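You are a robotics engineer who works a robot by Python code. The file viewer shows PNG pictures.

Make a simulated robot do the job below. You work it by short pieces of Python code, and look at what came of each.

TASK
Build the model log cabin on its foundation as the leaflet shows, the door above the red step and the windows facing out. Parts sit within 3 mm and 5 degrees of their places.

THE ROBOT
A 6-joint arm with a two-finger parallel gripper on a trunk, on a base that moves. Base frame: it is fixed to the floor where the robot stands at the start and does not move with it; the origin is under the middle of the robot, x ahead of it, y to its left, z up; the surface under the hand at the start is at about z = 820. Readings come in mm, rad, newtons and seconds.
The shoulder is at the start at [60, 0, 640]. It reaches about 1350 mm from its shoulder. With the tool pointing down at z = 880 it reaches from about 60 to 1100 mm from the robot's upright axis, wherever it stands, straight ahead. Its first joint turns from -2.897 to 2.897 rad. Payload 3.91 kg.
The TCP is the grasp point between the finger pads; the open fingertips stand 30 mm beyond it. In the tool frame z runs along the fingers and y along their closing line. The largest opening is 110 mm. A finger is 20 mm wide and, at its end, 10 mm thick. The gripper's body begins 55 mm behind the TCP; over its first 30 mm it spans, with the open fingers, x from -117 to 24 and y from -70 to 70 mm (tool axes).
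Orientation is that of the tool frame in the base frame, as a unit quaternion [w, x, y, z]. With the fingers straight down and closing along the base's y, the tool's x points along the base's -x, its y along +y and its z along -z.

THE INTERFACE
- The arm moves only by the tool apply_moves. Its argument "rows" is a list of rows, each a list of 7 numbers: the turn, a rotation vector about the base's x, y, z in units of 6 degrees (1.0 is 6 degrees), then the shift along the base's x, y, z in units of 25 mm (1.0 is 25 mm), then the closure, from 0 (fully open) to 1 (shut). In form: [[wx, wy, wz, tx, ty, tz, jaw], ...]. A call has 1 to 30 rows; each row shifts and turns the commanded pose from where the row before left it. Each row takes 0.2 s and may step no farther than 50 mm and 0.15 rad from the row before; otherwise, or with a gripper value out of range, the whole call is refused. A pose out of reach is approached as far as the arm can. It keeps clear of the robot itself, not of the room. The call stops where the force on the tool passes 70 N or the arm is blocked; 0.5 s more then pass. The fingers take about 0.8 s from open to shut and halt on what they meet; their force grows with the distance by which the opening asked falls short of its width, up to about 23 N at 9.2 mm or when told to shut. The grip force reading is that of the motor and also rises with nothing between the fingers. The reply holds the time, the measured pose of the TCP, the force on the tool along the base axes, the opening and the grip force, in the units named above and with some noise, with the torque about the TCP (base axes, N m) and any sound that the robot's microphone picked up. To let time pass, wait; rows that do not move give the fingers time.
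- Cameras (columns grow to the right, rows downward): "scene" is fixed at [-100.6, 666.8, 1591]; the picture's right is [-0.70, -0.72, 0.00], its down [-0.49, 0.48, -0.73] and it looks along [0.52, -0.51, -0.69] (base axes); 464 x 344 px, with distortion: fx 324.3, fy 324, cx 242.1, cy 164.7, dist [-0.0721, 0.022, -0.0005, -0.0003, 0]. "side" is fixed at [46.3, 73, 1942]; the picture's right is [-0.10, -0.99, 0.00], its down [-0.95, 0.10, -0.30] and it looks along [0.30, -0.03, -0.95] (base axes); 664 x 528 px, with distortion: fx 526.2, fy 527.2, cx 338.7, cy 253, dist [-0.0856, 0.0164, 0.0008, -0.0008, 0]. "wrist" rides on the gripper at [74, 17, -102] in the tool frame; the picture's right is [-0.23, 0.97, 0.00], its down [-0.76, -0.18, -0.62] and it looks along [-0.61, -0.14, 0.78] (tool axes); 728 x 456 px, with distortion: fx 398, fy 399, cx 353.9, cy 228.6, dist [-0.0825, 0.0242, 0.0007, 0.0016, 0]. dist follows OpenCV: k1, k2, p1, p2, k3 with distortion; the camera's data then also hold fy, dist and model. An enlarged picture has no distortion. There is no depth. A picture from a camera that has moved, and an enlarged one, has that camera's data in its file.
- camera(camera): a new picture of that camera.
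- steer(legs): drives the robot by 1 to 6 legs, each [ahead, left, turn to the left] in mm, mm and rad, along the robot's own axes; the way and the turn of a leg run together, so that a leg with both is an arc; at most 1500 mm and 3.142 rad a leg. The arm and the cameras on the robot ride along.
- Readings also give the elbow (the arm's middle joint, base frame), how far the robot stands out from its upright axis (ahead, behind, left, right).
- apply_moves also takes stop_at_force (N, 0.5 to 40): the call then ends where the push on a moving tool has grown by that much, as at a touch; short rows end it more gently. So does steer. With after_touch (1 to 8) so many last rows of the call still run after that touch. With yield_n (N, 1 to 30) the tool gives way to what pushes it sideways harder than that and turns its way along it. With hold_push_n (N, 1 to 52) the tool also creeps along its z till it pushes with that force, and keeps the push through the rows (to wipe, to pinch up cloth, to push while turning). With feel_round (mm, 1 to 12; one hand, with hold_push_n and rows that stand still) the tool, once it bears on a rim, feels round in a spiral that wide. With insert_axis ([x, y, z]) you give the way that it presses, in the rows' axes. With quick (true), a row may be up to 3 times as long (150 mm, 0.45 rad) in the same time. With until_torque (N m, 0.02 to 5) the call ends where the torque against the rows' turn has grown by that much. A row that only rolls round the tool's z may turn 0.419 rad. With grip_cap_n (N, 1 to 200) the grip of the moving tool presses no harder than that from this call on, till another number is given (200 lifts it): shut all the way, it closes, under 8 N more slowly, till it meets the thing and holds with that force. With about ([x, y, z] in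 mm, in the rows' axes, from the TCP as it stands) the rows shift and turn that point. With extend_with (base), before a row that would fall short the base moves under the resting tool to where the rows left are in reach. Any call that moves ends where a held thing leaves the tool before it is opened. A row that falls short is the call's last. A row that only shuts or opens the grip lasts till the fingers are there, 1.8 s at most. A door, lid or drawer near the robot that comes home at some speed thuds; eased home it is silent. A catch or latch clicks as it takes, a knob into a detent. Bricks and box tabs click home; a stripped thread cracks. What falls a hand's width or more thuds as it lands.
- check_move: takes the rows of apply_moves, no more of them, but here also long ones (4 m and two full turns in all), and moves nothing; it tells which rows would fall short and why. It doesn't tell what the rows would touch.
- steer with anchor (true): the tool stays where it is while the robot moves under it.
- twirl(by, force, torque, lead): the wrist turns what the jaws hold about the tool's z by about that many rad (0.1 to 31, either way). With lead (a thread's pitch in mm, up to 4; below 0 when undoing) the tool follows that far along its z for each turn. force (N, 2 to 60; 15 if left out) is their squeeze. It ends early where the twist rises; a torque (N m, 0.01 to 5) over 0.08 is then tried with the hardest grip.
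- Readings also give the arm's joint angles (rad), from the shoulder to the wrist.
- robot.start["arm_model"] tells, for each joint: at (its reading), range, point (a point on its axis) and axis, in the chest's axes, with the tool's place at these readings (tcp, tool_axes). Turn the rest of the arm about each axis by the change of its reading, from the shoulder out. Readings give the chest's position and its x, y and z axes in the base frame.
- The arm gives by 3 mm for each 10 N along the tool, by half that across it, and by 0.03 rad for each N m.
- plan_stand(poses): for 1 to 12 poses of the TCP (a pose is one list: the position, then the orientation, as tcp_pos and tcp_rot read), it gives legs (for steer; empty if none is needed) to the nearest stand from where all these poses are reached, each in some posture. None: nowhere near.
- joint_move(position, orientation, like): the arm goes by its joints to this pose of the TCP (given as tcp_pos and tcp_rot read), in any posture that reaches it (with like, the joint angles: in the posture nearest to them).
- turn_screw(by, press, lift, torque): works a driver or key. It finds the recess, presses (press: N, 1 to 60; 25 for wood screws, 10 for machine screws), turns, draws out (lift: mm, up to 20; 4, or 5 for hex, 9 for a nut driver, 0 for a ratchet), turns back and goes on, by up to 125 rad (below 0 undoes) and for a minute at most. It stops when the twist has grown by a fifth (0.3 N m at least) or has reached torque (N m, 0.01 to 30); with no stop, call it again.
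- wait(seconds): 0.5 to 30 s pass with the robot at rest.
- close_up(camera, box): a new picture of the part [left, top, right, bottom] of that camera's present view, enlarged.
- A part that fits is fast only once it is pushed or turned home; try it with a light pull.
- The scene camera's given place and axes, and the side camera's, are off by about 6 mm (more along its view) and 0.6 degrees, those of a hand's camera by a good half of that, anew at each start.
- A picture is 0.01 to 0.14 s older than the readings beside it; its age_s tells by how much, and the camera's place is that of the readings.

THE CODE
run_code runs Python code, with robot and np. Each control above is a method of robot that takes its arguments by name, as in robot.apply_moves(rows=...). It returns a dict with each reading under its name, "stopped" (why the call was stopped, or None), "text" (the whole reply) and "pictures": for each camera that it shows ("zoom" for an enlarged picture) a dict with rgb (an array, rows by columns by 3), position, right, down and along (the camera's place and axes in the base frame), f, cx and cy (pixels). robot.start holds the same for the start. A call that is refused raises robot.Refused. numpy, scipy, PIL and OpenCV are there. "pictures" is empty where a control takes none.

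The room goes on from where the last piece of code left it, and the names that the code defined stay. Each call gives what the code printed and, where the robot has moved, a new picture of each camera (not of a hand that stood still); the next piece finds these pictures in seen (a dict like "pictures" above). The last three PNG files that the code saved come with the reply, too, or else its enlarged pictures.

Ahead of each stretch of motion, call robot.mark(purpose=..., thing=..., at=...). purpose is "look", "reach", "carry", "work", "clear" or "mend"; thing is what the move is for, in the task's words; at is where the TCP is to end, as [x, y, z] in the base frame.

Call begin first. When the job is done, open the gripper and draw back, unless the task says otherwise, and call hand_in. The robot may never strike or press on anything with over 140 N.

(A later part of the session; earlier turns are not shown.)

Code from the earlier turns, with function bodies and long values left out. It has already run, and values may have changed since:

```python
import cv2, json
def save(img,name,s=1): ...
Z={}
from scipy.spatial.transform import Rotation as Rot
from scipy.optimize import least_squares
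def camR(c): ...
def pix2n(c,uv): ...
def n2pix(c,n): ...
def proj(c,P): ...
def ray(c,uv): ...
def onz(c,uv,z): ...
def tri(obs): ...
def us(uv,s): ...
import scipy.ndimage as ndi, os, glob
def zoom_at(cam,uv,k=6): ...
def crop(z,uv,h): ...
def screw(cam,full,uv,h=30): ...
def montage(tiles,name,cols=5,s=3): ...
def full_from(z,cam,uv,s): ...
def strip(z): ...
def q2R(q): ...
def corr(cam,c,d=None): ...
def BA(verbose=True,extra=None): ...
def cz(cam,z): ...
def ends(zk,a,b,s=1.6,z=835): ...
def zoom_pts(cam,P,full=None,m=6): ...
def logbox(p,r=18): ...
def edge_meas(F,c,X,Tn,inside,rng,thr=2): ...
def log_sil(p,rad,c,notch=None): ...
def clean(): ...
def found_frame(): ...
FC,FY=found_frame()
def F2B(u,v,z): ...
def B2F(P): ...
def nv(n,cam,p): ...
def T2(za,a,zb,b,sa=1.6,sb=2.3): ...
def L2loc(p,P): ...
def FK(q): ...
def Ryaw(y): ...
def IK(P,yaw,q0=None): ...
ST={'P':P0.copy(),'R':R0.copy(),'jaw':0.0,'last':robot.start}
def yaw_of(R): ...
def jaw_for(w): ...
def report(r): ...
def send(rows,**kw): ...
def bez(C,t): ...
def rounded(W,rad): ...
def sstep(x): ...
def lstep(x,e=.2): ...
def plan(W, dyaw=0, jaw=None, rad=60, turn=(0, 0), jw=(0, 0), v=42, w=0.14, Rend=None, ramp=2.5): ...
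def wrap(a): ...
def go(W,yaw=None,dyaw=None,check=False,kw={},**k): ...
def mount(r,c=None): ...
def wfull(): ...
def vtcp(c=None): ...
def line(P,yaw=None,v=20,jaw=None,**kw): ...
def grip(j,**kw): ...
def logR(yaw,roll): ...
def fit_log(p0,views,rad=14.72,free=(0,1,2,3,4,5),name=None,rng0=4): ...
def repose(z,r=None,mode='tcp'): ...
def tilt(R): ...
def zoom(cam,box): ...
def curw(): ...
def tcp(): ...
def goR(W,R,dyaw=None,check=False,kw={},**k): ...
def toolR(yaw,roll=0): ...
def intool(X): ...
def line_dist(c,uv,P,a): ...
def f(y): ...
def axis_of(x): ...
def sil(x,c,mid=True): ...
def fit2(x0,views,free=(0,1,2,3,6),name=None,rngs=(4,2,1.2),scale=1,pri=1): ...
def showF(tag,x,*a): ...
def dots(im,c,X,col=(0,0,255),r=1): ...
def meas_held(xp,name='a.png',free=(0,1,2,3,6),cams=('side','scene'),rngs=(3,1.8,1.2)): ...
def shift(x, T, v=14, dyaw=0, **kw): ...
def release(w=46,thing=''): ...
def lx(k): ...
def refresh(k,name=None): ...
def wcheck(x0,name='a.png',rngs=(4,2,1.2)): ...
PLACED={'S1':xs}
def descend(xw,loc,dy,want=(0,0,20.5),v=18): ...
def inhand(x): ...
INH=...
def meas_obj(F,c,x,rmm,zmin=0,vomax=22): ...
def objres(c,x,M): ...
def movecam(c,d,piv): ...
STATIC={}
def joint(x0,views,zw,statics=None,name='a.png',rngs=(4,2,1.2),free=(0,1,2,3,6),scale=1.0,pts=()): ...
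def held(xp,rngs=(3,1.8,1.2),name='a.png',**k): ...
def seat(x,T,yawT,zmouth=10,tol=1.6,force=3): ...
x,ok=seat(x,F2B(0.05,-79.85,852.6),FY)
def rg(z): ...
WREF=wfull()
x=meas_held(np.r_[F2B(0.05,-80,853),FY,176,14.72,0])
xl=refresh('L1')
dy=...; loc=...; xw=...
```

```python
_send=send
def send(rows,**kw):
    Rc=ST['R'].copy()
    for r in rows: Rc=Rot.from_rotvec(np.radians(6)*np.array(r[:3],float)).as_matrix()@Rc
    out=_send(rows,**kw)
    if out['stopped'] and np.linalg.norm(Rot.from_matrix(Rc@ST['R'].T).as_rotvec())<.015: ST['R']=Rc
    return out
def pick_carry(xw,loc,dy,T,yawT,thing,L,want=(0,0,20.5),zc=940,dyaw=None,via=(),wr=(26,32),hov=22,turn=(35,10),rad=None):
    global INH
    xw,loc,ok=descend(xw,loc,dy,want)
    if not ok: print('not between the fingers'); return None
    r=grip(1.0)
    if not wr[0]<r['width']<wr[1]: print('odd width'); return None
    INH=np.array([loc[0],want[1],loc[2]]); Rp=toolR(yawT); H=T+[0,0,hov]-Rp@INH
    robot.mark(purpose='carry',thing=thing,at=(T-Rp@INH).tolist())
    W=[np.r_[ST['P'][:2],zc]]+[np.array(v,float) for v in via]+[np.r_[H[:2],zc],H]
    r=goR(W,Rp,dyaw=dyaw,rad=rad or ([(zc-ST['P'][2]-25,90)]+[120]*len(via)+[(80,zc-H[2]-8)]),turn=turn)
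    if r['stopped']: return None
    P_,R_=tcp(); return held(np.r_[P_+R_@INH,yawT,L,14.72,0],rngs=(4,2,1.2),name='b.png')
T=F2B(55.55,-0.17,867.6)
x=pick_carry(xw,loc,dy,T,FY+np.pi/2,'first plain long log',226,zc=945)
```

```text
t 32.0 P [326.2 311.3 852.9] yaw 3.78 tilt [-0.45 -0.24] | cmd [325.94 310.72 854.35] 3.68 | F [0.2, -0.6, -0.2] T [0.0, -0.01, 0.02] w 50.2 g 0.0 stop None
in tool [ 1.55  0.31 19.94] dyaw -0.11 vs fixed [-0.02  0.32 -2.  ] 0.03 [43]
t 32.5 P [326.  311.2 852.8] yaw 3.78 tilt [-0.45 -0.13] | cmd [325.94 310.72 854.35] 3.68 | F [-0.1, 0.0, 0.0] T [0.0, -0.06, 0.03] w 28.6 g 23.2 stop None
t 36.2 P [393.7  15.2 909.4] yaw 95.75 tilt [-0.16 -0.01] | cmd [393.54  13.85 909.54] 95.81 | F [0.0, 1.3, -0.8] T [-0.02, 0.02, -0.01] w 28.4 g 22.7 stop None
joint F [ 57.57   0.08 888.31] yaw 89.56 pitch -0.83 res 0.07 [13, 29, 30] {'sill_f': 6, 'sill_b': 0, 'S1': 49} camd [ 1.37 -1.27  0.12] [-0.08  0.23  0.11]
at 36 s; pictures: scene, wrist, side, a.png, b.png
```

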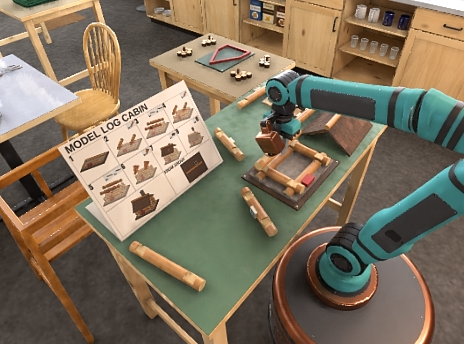

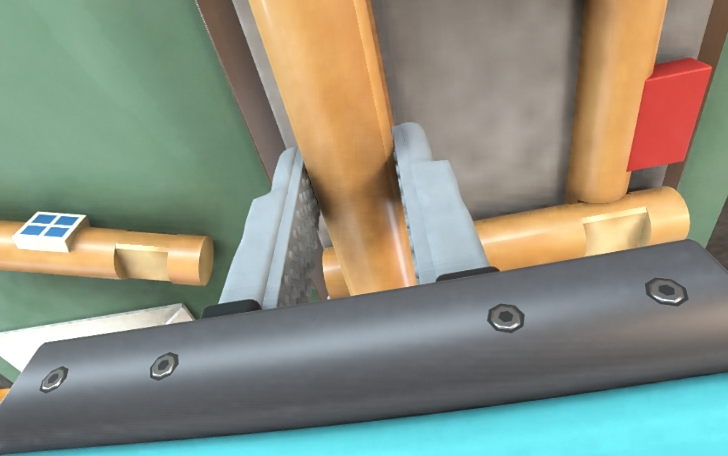

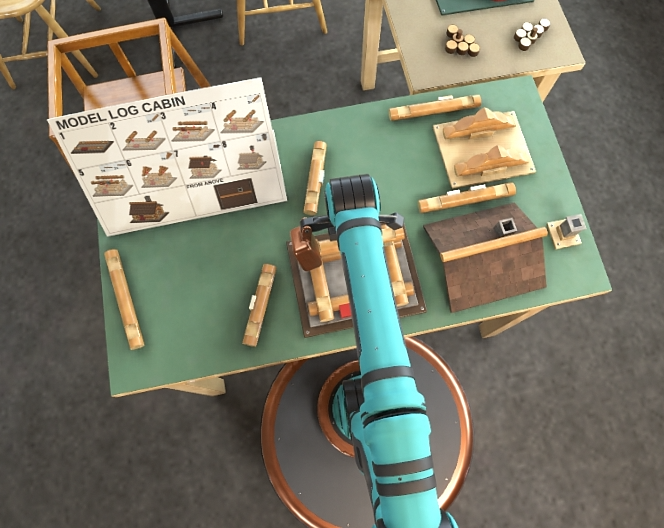

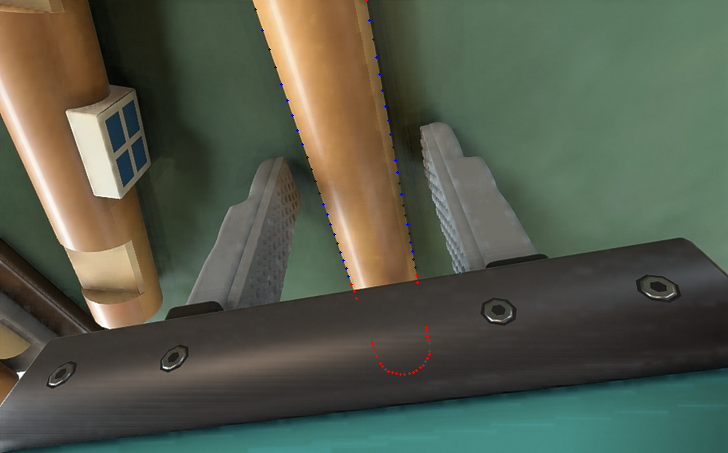

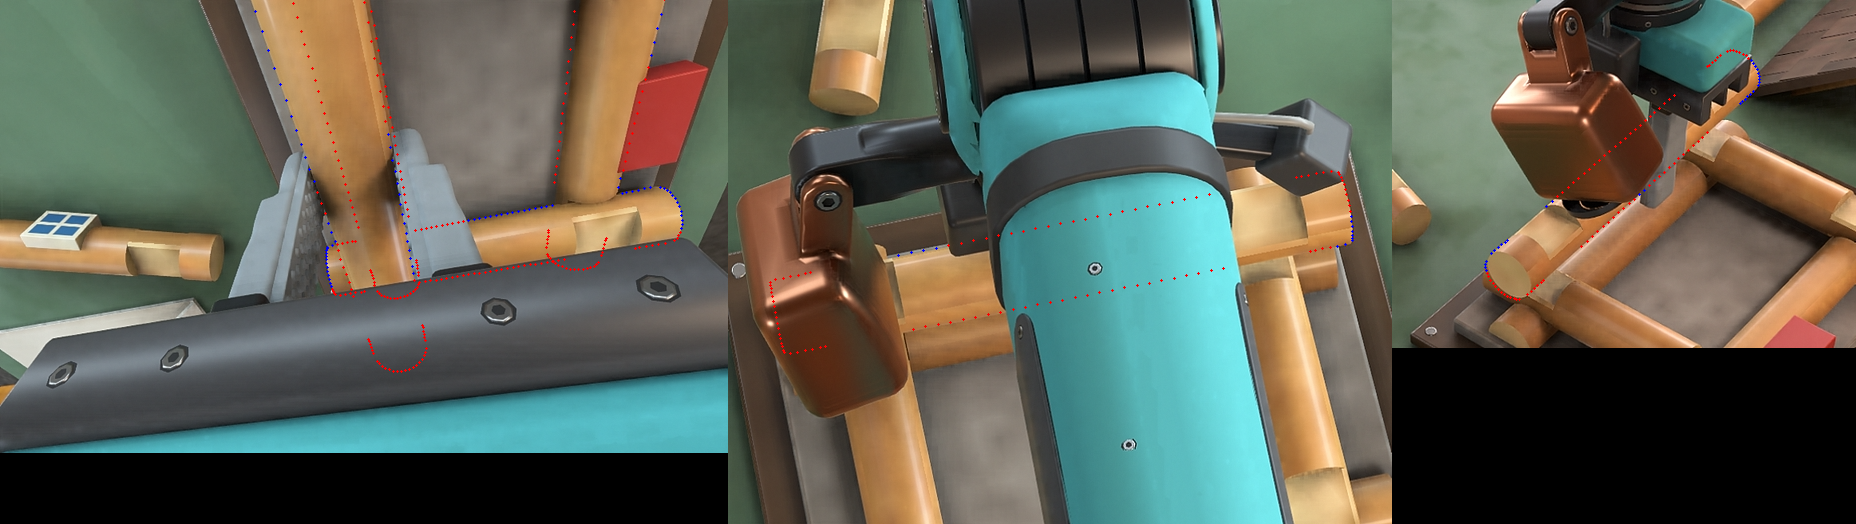

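```python
def endviews(x):
    a=axis_of(x); v=[]
    for s in(-1,1):
        E=x[:3]+a*s*(x[4]/2-25)
        for cam in('side','scene'): v.append((cam,zoom_pts(cam,[E])))
    return v
def overlay_ends(x,name='a.png'):
    T=[]; a=axis_of(x)
    for s in(-1,1):
        E=x[:3]+a*s*(x[4]/2-20)
        for cam,h,k in(('side',120,1),('scene',80,1.5)):
            z=zoom_pts(cam,[E]); c=cz(cam,z); im,o=crop(z,proj(c,E)[0],h); S=2*k; im=cv2.resize(im,(482,482),interpolation=cv2.INTER_CUBIC); S=482/(2*h+1)
            X=sil(x,c)[0]; e1=np.cross(a,[0,0,1.]); e1/=np.linalg.norm(e1); e2=np.cross(e1,a); t=np.linspace(0,6.28,30)[:,None]
            X=np.vstack([X,x[:3]+a*s*x[4]/2+x[5]*(np.cos(t)*e1+np.sin(t)*e2)])
            for q in (proj(c,X)-o+.5)*S-.5: cv2.circle(im,(int(round(q[0])),int(round(q[1]))),1,(0,0,255),-1)
            T.append(im)
    save(np.vstack([np.hstack(T[:2]),np.hstack(T[2:])]),name)
overlay_ends(x)
```

```text
at 36 s; pictures: a.png
```

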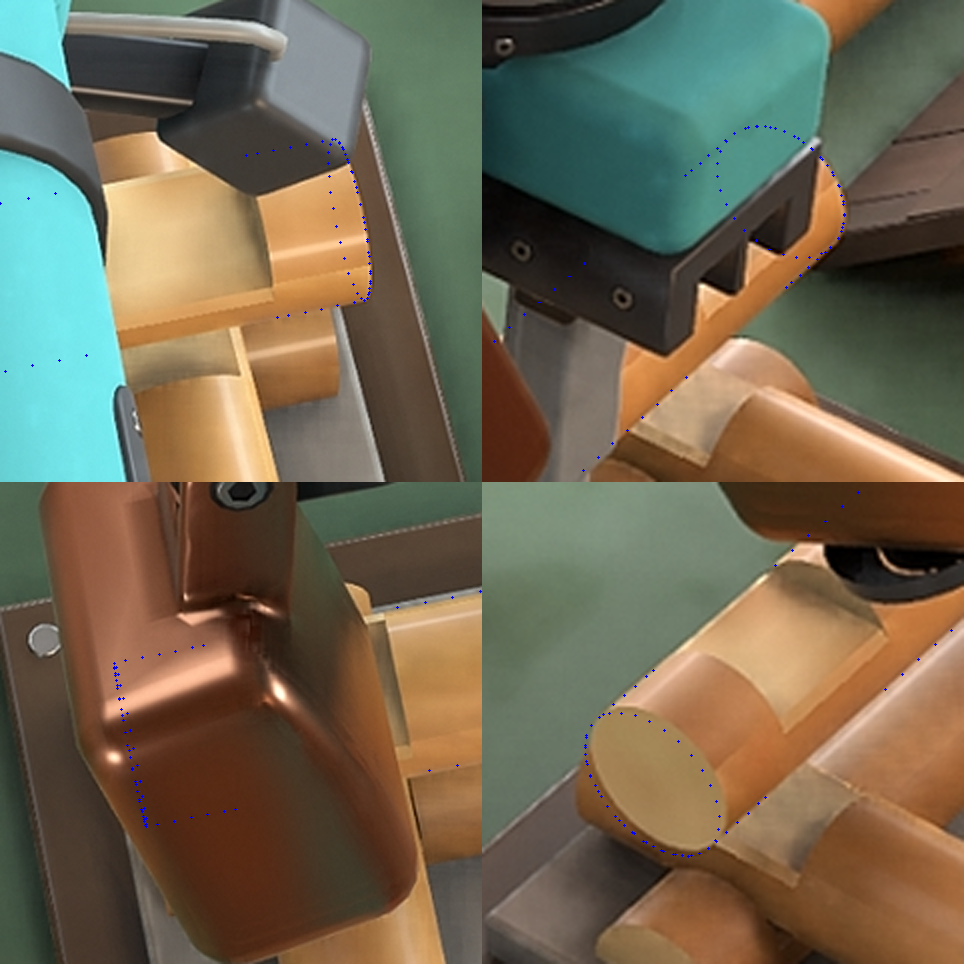

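```python
def face_pts(x,c):
    a=axis_of(x); s=1 if (c['position']-x[:3])@a>0 else -1
    e1=np.cross(a,[0,0,1.]); e1/=np.linalg.norm(e1); e2=np.cross(e1,a); t=np.linspace(0,2*np.pi,32,endpoint=False)[:,None]
    E=x[:3]+a*s*x[4]/2; return E+x[5]*(np.cos(t)*e1+np.sin(t)*e2),-np.sin(t)*e1+np.cos(t)*e2,E,s*a
def meas_face(z,c,x,rmm):
    X,Tn,E,nrm=face_pts(x,c); v=c['position']-E; dep=(E-c['position'])@c['along']
    if v@nrm/np.linalg.norm(v)<.35 or dep<60: return None
    f=cv2.GaussianBlur(z['rgb'].astype(np.float32),(0,0),.8); ce=proj(c,E)[0]
    if not(5<ce[0]<f.shape[1]-5 and 5<ce[1]<f.shape[0]-5): return None
    col=f[int(ce[1])-2:int(ce[1])+3,int(ce[0])-2:int(ce[0])+3].reshape(-1,3).mean(0)
    if not(col[0]>col[1]>col[2] and (col[0]-col[1])/col.sum()<.13 and (col[1]-col[2])/col.sum()>.06): return None
    D=np.linalg.norm((f-col)*[1,1,1],axis=2); ch=f/f.sum(2,keepdims=True); D=D*.5+np.linalg.norm(ch-col/col.sum(),axis=2)*500
    sc=c['f']/dep; m,nn,ok=edge_meas(-np.minimum(D,60),c,X,Tn,np.tile(E,(len(X),1)),max(3,rmm*sc),thr=3)
    vi=ndi.map_coordinates(D,(m-nn*3).T[::-1],order=1); ok&=vi<25
    return m,nn,ok,np.full(len(X),sc)
def joint(x0,views,zw,statics=None,name='a.png',rngs=(4,2,1.2),free=(0,1,2,3,6),scale=1.0):
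    x=np.array(x0,float); xi=x.copy(); free=list(free); nf=len(free); d=np.zeros(6); piv=np.array(ST['last']['tcp_pos'])
    statics=STATIC if statics is None else statics
    Fs=[rg(z) for cam,z in views]; cs=[cz(cam,z) for cam,z in views]; Fw=rg(zw); cw0=cz('wrist',zw)
    for rmm in rngs:
        cw=movecam(cw0,d,piv)
        M=[meas_obj(F,c,x,rmm) for F,c in zip(Fs,cs)]; Mw=meas_obj(Fw,cw,x,rmm); Mf=[meas_face(z,c,x,rmm) for (cam,z),c in zip(views,cs)]
        Ms={k:meas_obj(Fw,cw,s[0],rmm,s[1]) for k,s in statics.items()}; Ms={k:v for k,v in Ms.items() if v is not None}
        def res(y):
            xx=x.copy(); xx[free]=y[:nf]; c2=movecam(cw0,y[nf:],piv)
            r=[objres(c,xx,m) for c,m in zip(cs,M) if m is not None]
            for c,m in zip(cs,Mf):
                if m is not None: r.append((np.sum((proj(c,face_pts(xx,c)[0])-m[0])*m[1],1)/m[3])[m[2]])
            if Mw is not None: r.append(objres(c2,xx,Mw))
            r+=[objres(c2,statics[k][0],m) for k,m in Ms.items()]
            r=np.concatenate(r); r=np.sign(r)*.25*np.sqrt(np.log1p((r/.25)**2))
            return np.r_[r,(xx-xi)*np.array([.05,.05,.05,15,.03,.03,40]),y[nf:]*np.array([.15,.15,.15,90,90,90])]
        s=least_squares(res,np.r_[x[free],d],x_scale=np.r_[np.array([1,1,1,.01,1,1,.01])[free],1,1,1,.01,.01,.01]); x[free]=s.x[:nf]; d=s.x[nf:]
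    cw=movecam(cw0,d,piv); ims=[]
    def draw(im,c,X,m):
        if m is None: return
        for q,o in zip(proj(c,X),m[2]):
            if np.all(np.abs(q)<4000) and o: cv2.circle(im,(int(round(q[0])),int(round(q[1]))),1,(0,0,255),-1)
    im=zw['rgb'].copy(); draw(im,cw,sil(x,cw)[0],Mw)
    for k,m in Ms.items(): draw(im,cw,sil(statics[k][0],cw)[0],m)
    ims.append(im)
    for (cam,z),c,m,mf in zip(views,cs,M,Mf): im=z['rgb'].copy(); draw(im,c,sil(x,c)[0],m); draw(im,c,face_pts(x,c)[0],mf); ims.append(im)
    if name:
        h=max(i.shape[0] for i in ims); save(np.hstack([np.pad(i,((0,h-i.shape[0]),(0,0),(0,0))) for i in ims]),name,scale)
    showF('joint',x,'res %.2f'%np.median(np.abs(s.fun)),[int(m[2].sum()) if m else 0 for m in M+[Mw]+Mf],{k:int(m[2].sum()) for k,m in Ms.items()},'camd',d[:3],np.degrees(d[3:]))
    return x
x[6]=0; x=held(x)
```

```text
joint F [ 56.85   0.22 889.52] yaw 89.89 pitch -0.25 res 0.08 [14, 28, 28, 0, 32] {'sill_f': 6, 'sill_b': 0, 'S1': 49} camd [ 1.03 -1.43  0.27] [-0.02  0.07  0.04]
at 36 s; pictures: a.png
```

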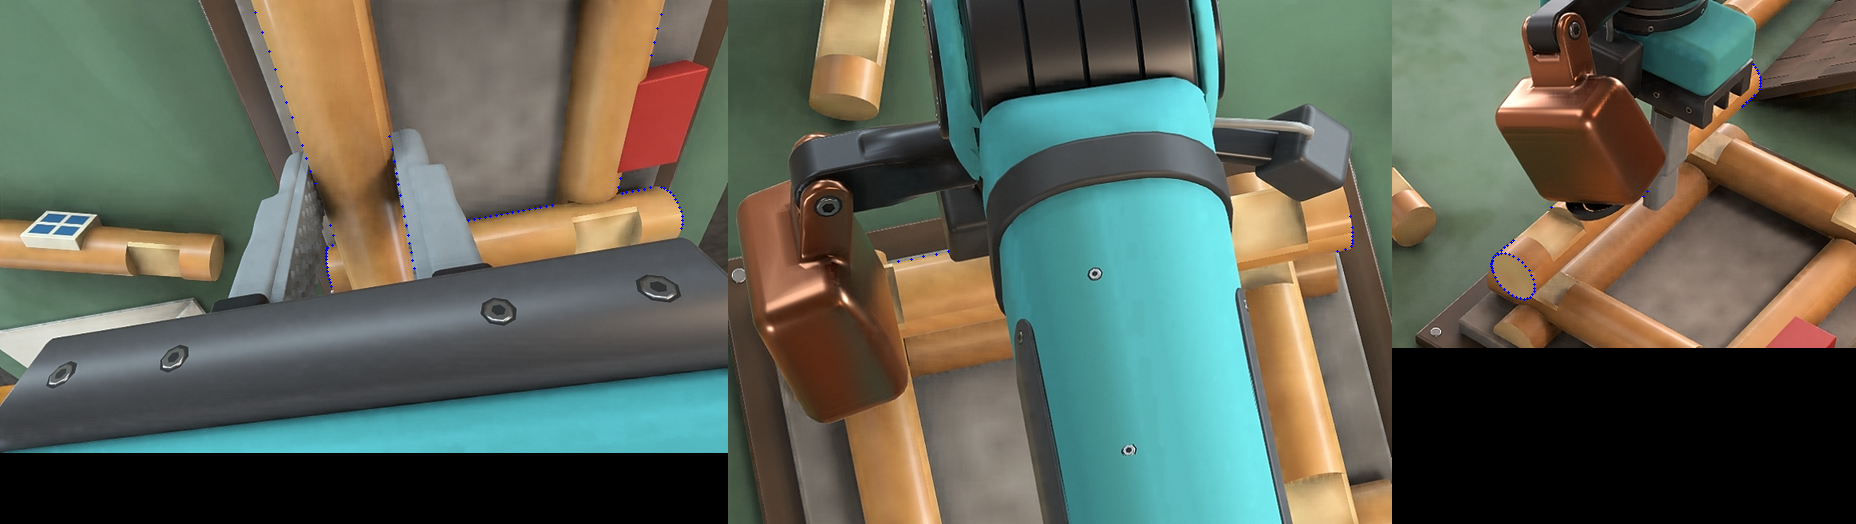

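```python
T=F2B(55.3,-0.15,867.6)
x,ok=seat(x,T,FY+np.pi/2); print(ok)
```

```text
t 37.2 P [393.   14.8 897. ] yaw 95.75 tilt [-0.16 -0.01] | cmd [392.04  13.33 897.62] 95.92 | F [-1.1, -1.0, -0.3] T [-0.02, 0.0, 0.02] w 28.4 g 22.9 stop None
joint F [ 55.11   0.36 879.12] yaw 89.80 pitch -0.28 res 0.06 [18, 26, 37, 0, 32] {'sill_f': 7, 'sill_b': 0, 'S1': 44} camd [ 0.26 -1.34  1.64] [ 0.09  0.13 -0.04]
t 39.0 P [392.1  14.3 886.3] yaw 95.68 tilt [-0.01  0.16] | cmd [392.1  14.3 886.3] 95.68 | F [0.3, -0.5, -0.4] T [0.0, 0.05, -0.01] w 28.4 g 23.2 stop stopped in row 6: the force on the tool changed by as much as was asked; the commanded pose now lies on the row's line, as far along as the tool got
joint F [ 54.71  -0.46 867.45] yaw 89.85 pitch -0.12 res 0.06 [18, 25, 40, 0, 32] {'sill_f': 7, 'sill_b': 0, 'S1': 41} camd [ 0.71 -1.43  0.98] [-0.01  0.03  0.04]
True
at 39 s; pictures: scene, wrist, side, a.png
```

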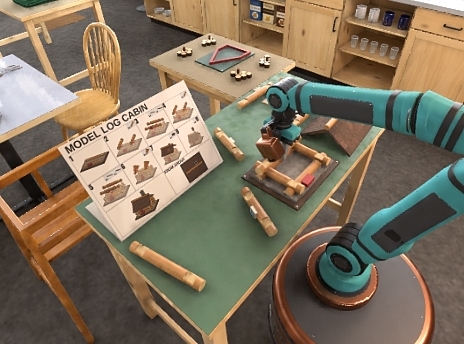

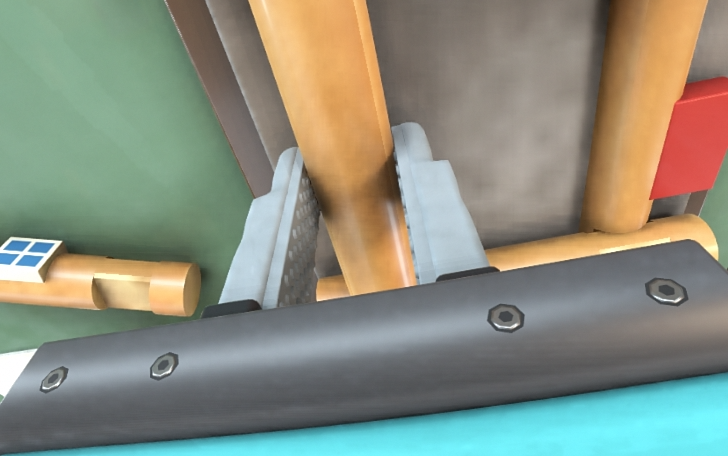

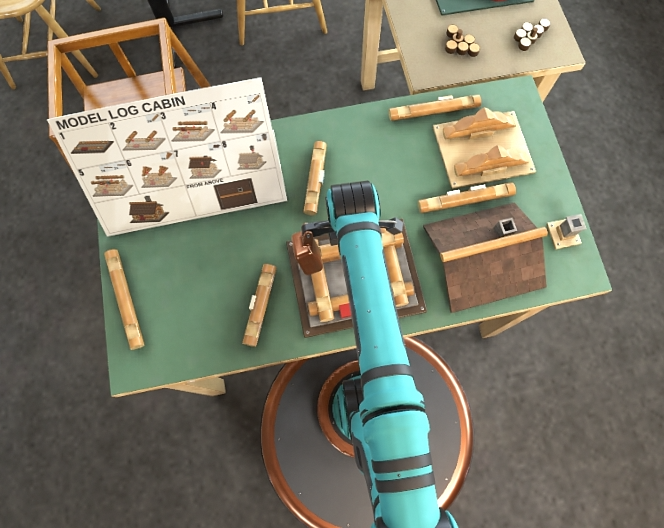

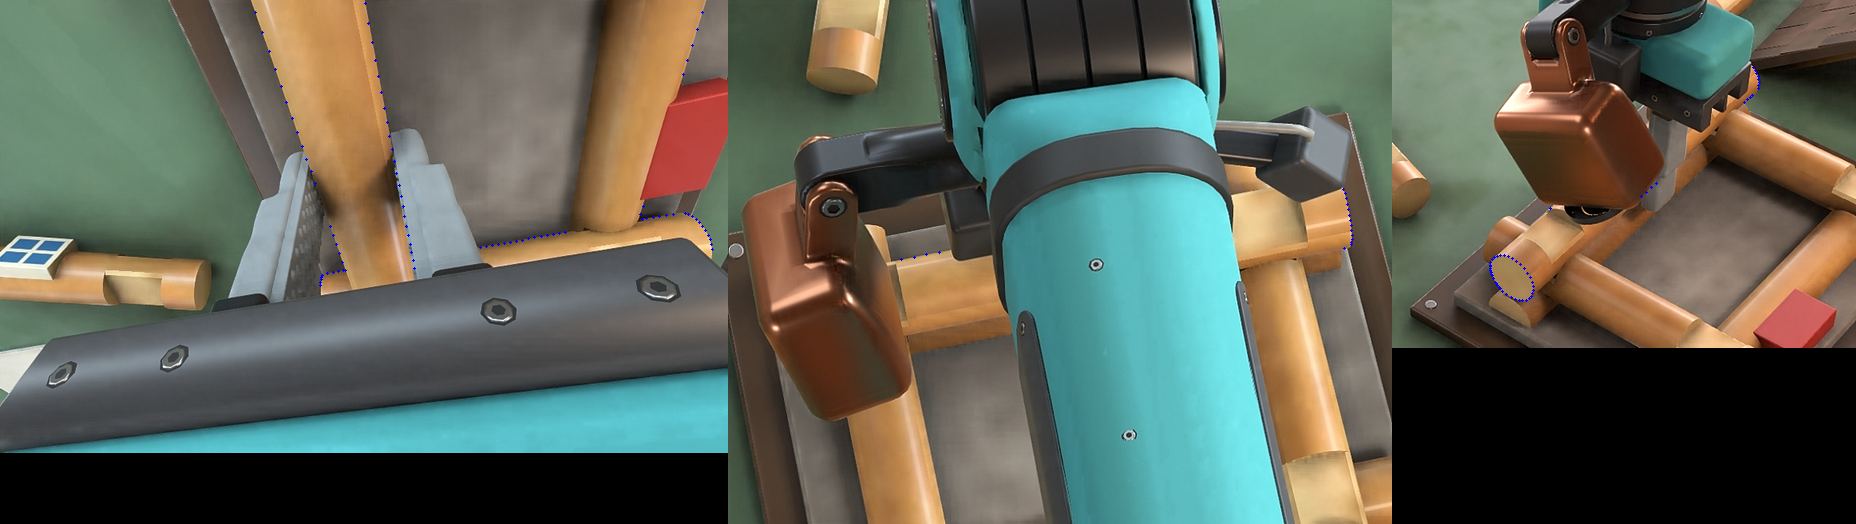

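```python
xl=refresh('D1')
release(46,'first plain long log')
G=xl[:3]+4*axis_of(xl)
robot.mark(purpose='reach',thing='long log with the lower half of the door',at=[G[0],G[1],854])
up=ST['P']+[0,0,60]
goR([up,np.r_[G[:2],up[2]],np.r_[G[:2],893]],toolR(xl[3]),jaw=jaw_for(48),jw=(40,0),rad=[(30,70),(80,40)],turn=(35,15))
xw,loc,dy,n=wcheck(xl)
def final_fit(k,x0,name='b.png'):
    v=[(cam,zoom_pts(cam,logbox(x0))) for cam in('side','scene')]
    x=joint(x0,v,wfull(),statics={},rngs=(2.5,1.6,1.2),name=name); PLACED[k]=x; STATIC[k]=(x,0); return x
PLACED['L1']=meas_held(x,name='b.png'); STATIC['L1']=(PLACED['L1'],0)
```

```text
D1 now [ 737.27 -234.69  833.72] 94.82 change [-0.19  0.29  0.38] 0.09 [102, 91]
t 39.5 P [393.8  13.2 887.3] yaw 96.32 tilt [0.08 0.09] | cmd [392.1  14.3 886.3] 96.06 | F [-0.6, 0.9, 0.4] T [0.01, 0.0, 0.0] w 46.4 g 0.1 stop None
t 43.6 P [ 735.8 -230.8  893.8] yaw 94.78 tilt [-0.08 -0.08] | cmd [ 736.94 -230.71  893.  ] 94.82 | F [0.1, 0.2, 0.4] T [0.02, 0.03, -0.01] w 48.4 g 0.1 stop None
in tool [ 3.91  0.01 58.85] dyaw -0.03 vs fixed [-1.07 -0.08  1.23] 0.01 [39]
meas F [ 55.35  -0.38 867.31] yaw 89.94 pitch -0.08 0.03 [51, 56]
at 44 s; pictures: scene, wrist, side, a.png, b.png
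```

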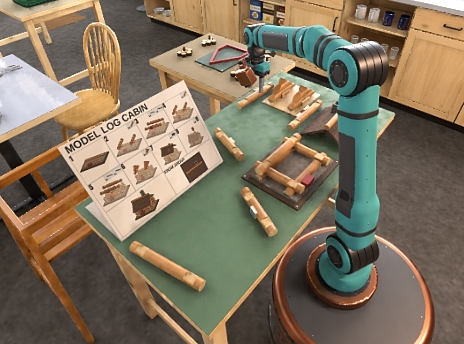

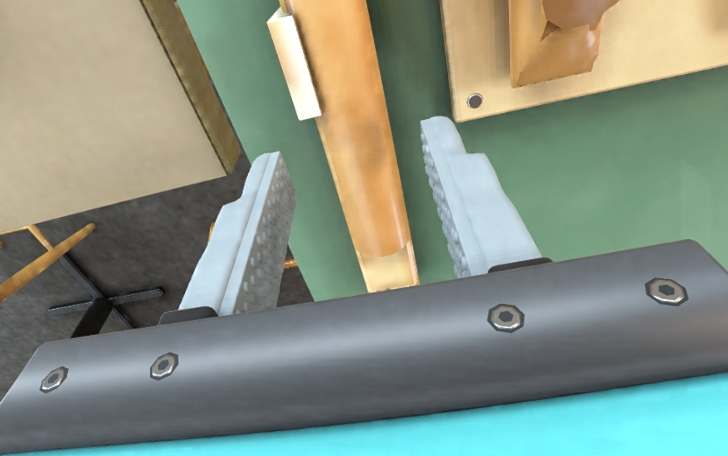

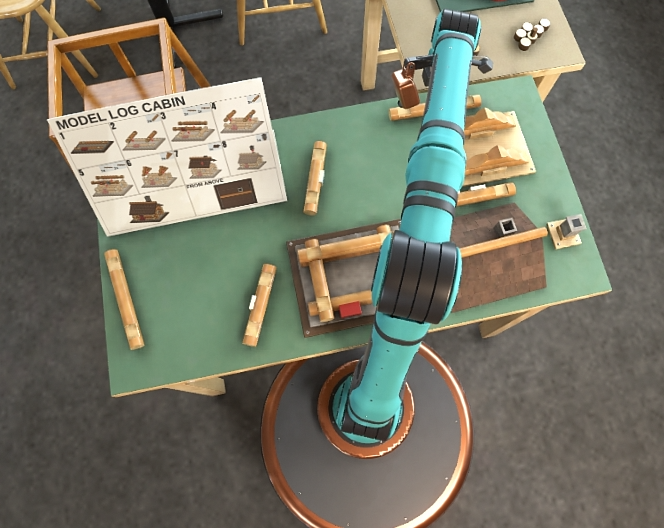

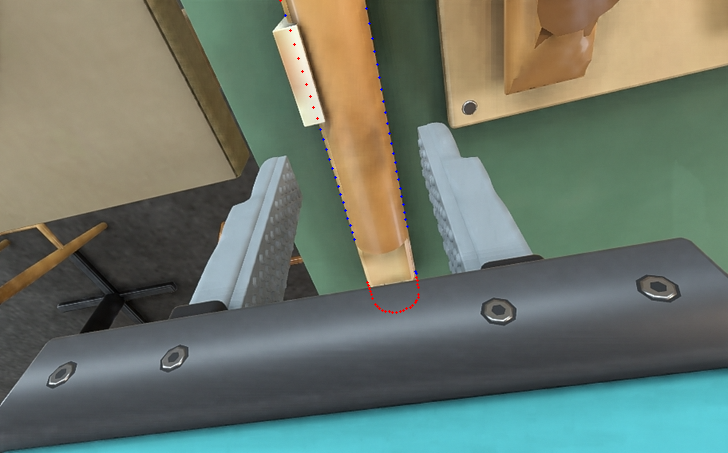

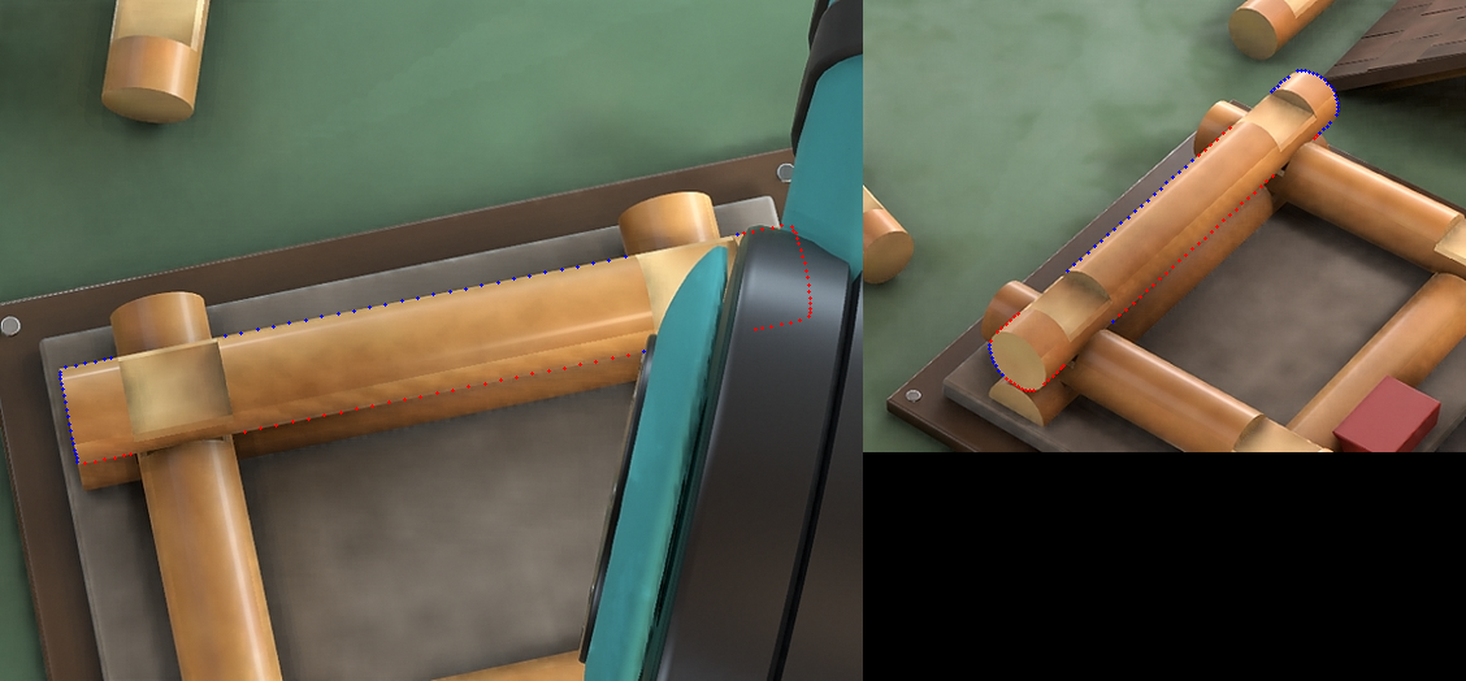

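```python
_plan=plan
def plan(W,**k):
    rows=_plan(W,**k)
    if len(rows)>30:
        k2=dict(k); k2.update(w=.148,v=48,ramp=1.6); r2=_plan(W,**k2)
        print('rows',len(rows),'->',len(r2)); rows=r2
    return rows
T=F2B(-54.6,-0.15,867.7)
x=pick_carry(xw,loc,dy,T,FY-np.pi/2,'long log with the lower half of the door',226,want=(4,0,20.5),zc=972,dyaw=-np.pi,turn=(70,12),rad=[(45,70),(110,50)])
```

```text
t 44.7 P [ 737.5 -229.9  855.3] yaw 94.78 tilt [-0.08 -0.08] | cmd [ 736.92 -230.62  854.65] 94.79 | F [0.3, 0.8, -0.4] T [0.02, -0.02, 0.0] w 48.4 g 0.0 stop None
in tool [ 4.72  0.85 21.92] dyaw -0.07 vs fixed [ 0.88  0.07 -1.57] 0.03 [37]
t 45.3 P [ 737.7 -229.7  855. ] yaw 94.78 tilt [ 0.08 -0.08] | cmd [ 736.92 -230.62  854.65] 94.79 | F [-0.1, -0.4, 0.6] T [-0.12, -0.02, 0.01] w 28.5 g 23.0 stop None
t 52.1 P [285.7  -1.7 913.6] yaw -84.00 tilt [-0.09  0.08] | cmd [284.59  -3.51 911.62] -84.19 | F [0.3, -0.7, -1.6] T [0.02, 0.03, -0.01] w 28.5 g 22.9 stop None
joint F [-53.82  -0.59 891.92] yaw -89.90 pitch 0.10 res 0.09 [47, 21, 25, 0, 32] {'sill_f': 1, 'sill_b': 1, 'S2': 49, 'L1': 14} camd [-0.24 -1.28  0.05] [-0.42  0.03  0.2 ]
at 52 s; pictures: scene, wrist, side, a.png, b.png
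```

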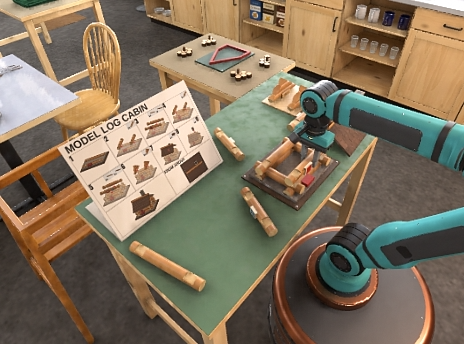

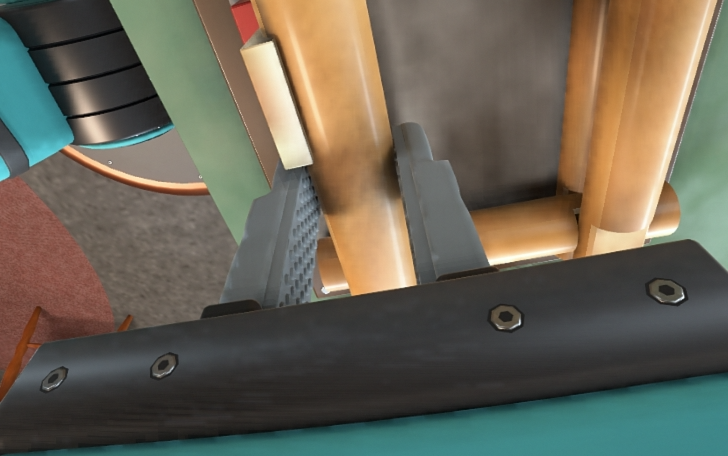

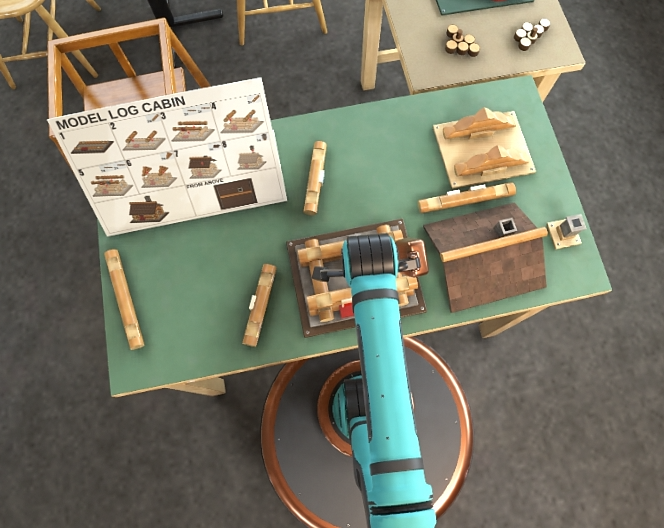

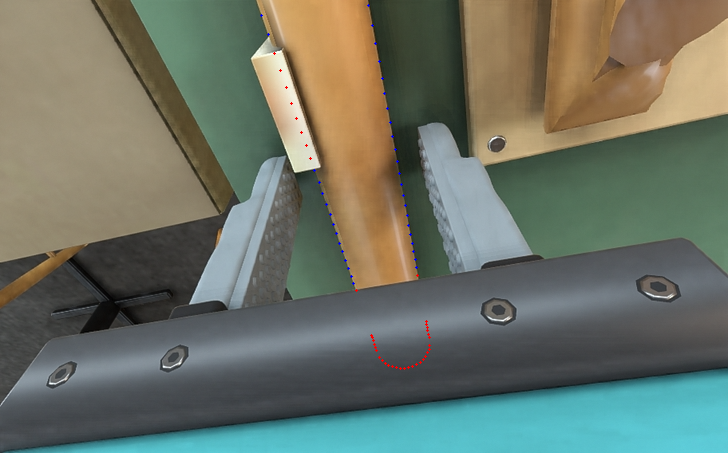

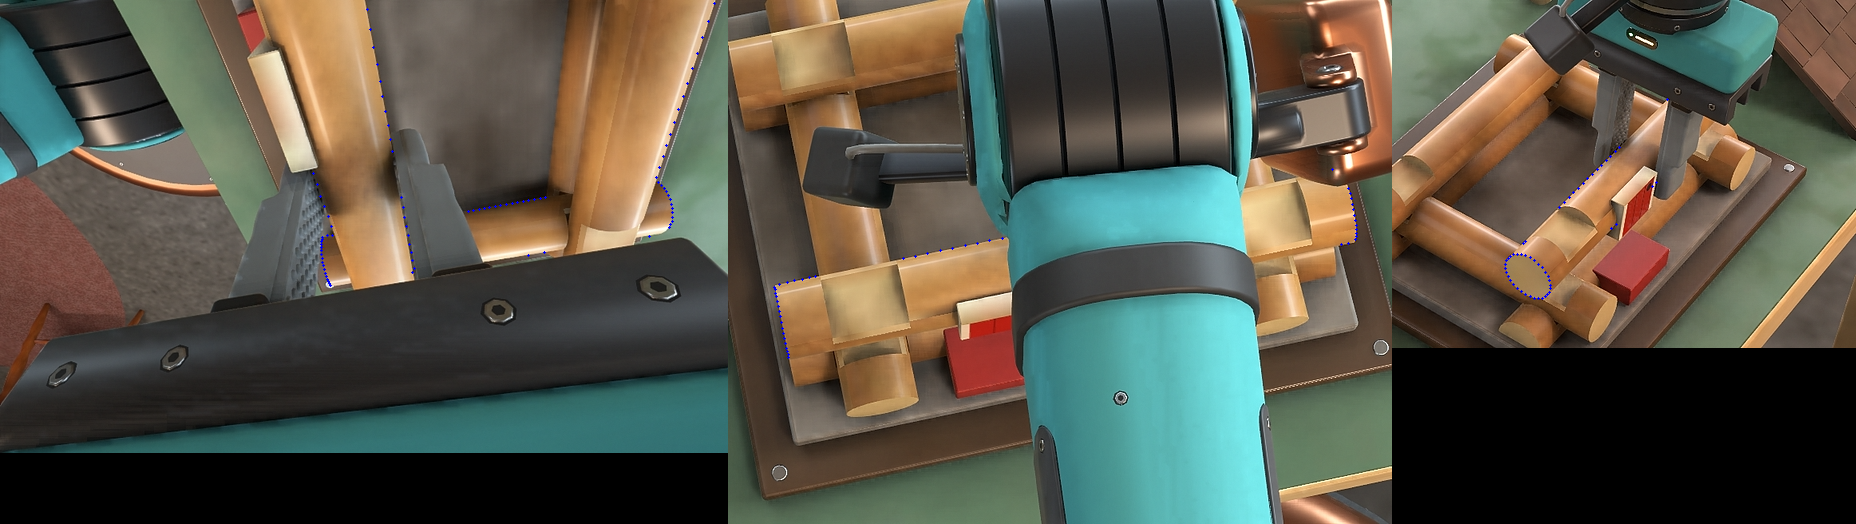

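```python
x,ok=seat(x,T,FY-np.pi/2); print(ok)
```

```text
t 53.1 P [285.2  -3.1 897.5] yaw -84.00 tilt [-0.09  0.24] | cmd [283.77  -3.15 897.4 ] -84.30 | F [1.3, -0.5, -1.7] T [-0.02, -0.03, -0.03] w 28.5 g 23.2 stop None
joint F [-54.41  -1.38 877.6 ] yaw -89.89 pitch 0.18 res 0.11 [45, 29, 27, 0, 32] {'sill_f': 0, 'sill_b': 0, 'S2': 37, 'L1': 12} camd [-0.14 -1.1   1.62] [-0.29 -0.05  0.26]
t 54.7 P [283.6  -3.5 888.1] yaw -84.00 tilt [-0.09  0.08] | cmd [283.6  -3.5 888.1] -84.00 | F [-0.3, 0.9, -1.3] T [0.03, 0.02, -0.01] w 28.5 g 22.9 stop stopped in row 5: the force on the tool changed by as much as was asked; the commanded pose now lies on the row's line, as far along as the tool got
joint F [-54.56  -0.61 867.85] yaw -89.86 pitch 0.08 res 0.09 [45, 30, 29, 0, 32] {'sill_f': 0, 'sill_b': 0, 'S2': 31, 'L1': 13} camd [ 1.14 -0.03  1.11] [-0.23 -0.05  0.26]
True
at 55 s; pictures: scene, wrist, side, a.png
```

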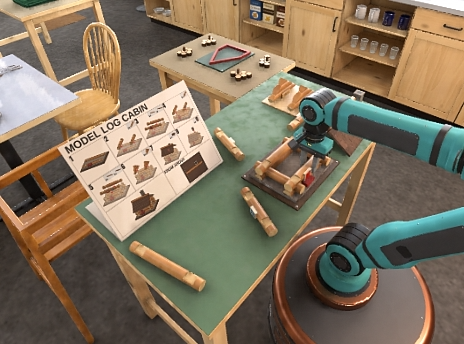

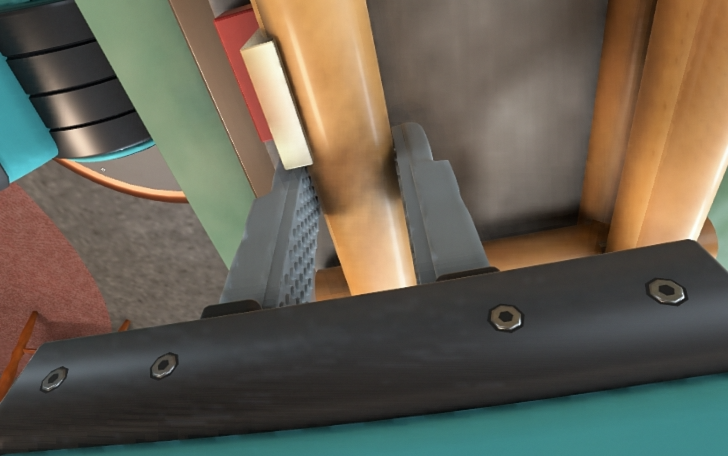

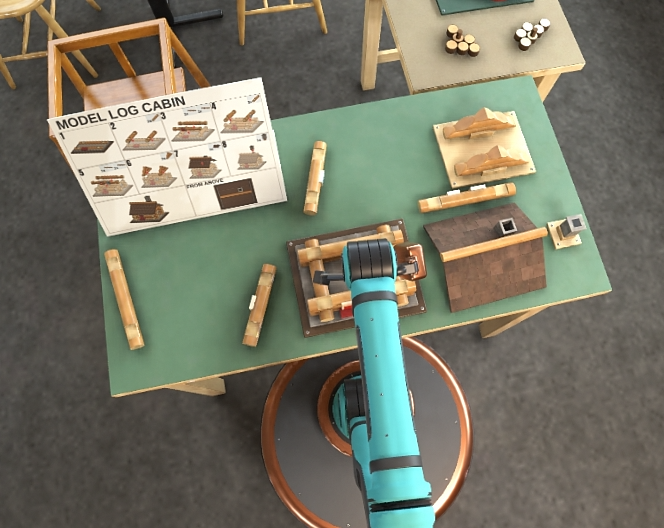

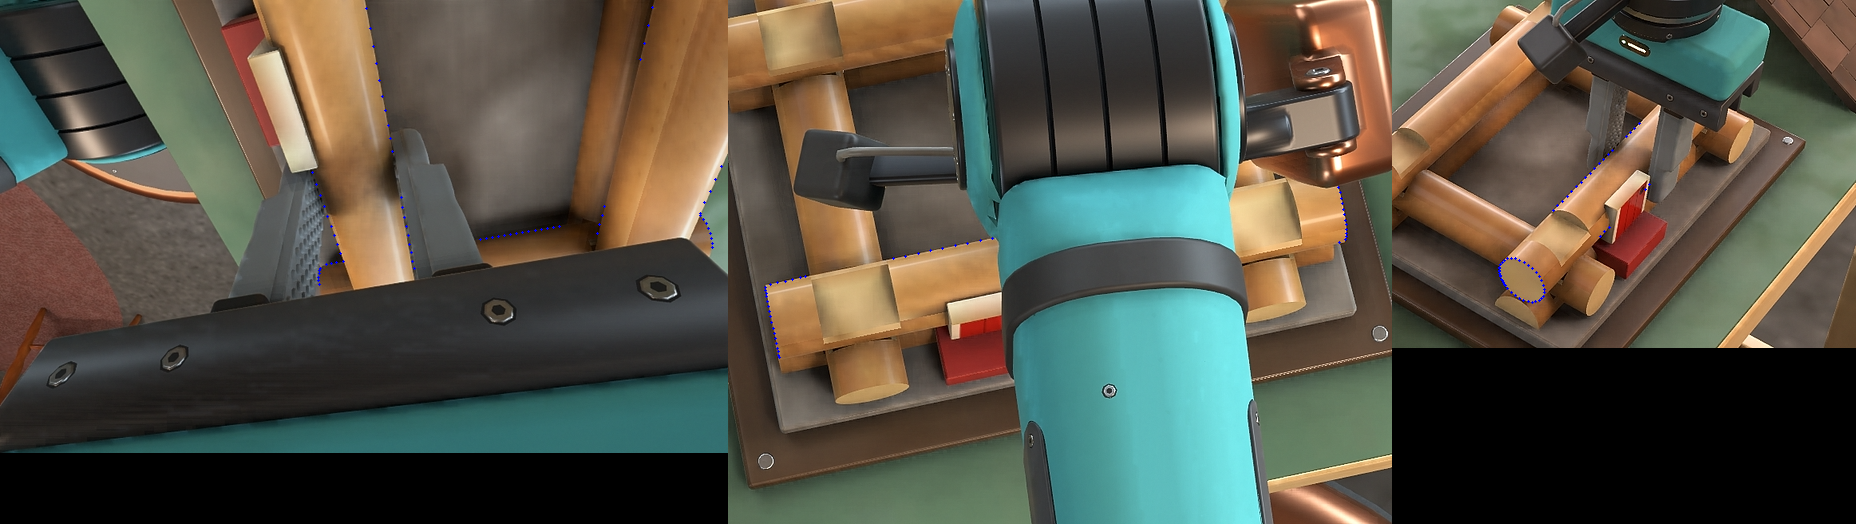

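```python
def next_log(k,thing_done,thing,s=0,zc=None,w=46,dyaw=None,yaw=None,hov=893,via=()):
    xl=refresh(k)
    release(46,thing_done)
    G=xl[:3]+s*axis_of(xl)
    robot.mark(purpose='reach',thing=thing,at=[G[0],G[1],854])
    up=np.r_[ST['P'][:2],zc or ST['P'][2]+60]
    goR([up]+[np.array(v,float) for v in via]+[np.r_[G[:2],up[2]],np.r_[G[:2],hov]],toolR(xl[3] if yaw is None else yaw),dyaw=dyaw,jaw=jaw_for(w),jw=(40,0),rad=[(up[2]-ST['P'][2]-30,70)]+[100]*len(via)+[(80,up[2]-hov-12)],turn=(35,20))
    return wcheck(xl)
xprev=x
xw,loc,dy,n=next_log('W1','long log with the lower half of the door','short log with a window, for the right wall',s=-28)
PLACED['D1']=meas_held(xprev,name='b.png'); STATIC['D1']=(PLACED['D1'],0)
```

```text
W1 now [579.06  72.71 833.97] -13.14 change [-0.17 -0.02  0.25] 0.08 [99, 107]
t 55.3 P [283.5  -3.5 887.6] yaw -84.00 tilt [-0.09  0.08] | cmd [283.6  -3.5 888.1] -84.37 | F [-0.1, 0.0, -1.1] T [-0.02, -0.01, -0.03] w 46.3 g 0.0 stop None
t 59.4 P [551.5  81.2 893.8] yaw -13.10 tilt [-0.13 -0.1 ] | cmd [551.79  79.08 893.  ] -13.14 | F [0.3, 0.4, 0.1] T [0.03, 0.01, 0.04] w 46.3 g 0.1 stop None
in tool [-28.63  -1.35  59.42] dyaw -0.10 vs fixed [0.13 0.55 0.47] 0.01 [49]
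meas F [-54.63  -0.58 867.82] yaw -89.93 pitch 0.01 0.03 [47, 58]
at 59 s; pictures: scene, wrist, side, a.png, b.png
```

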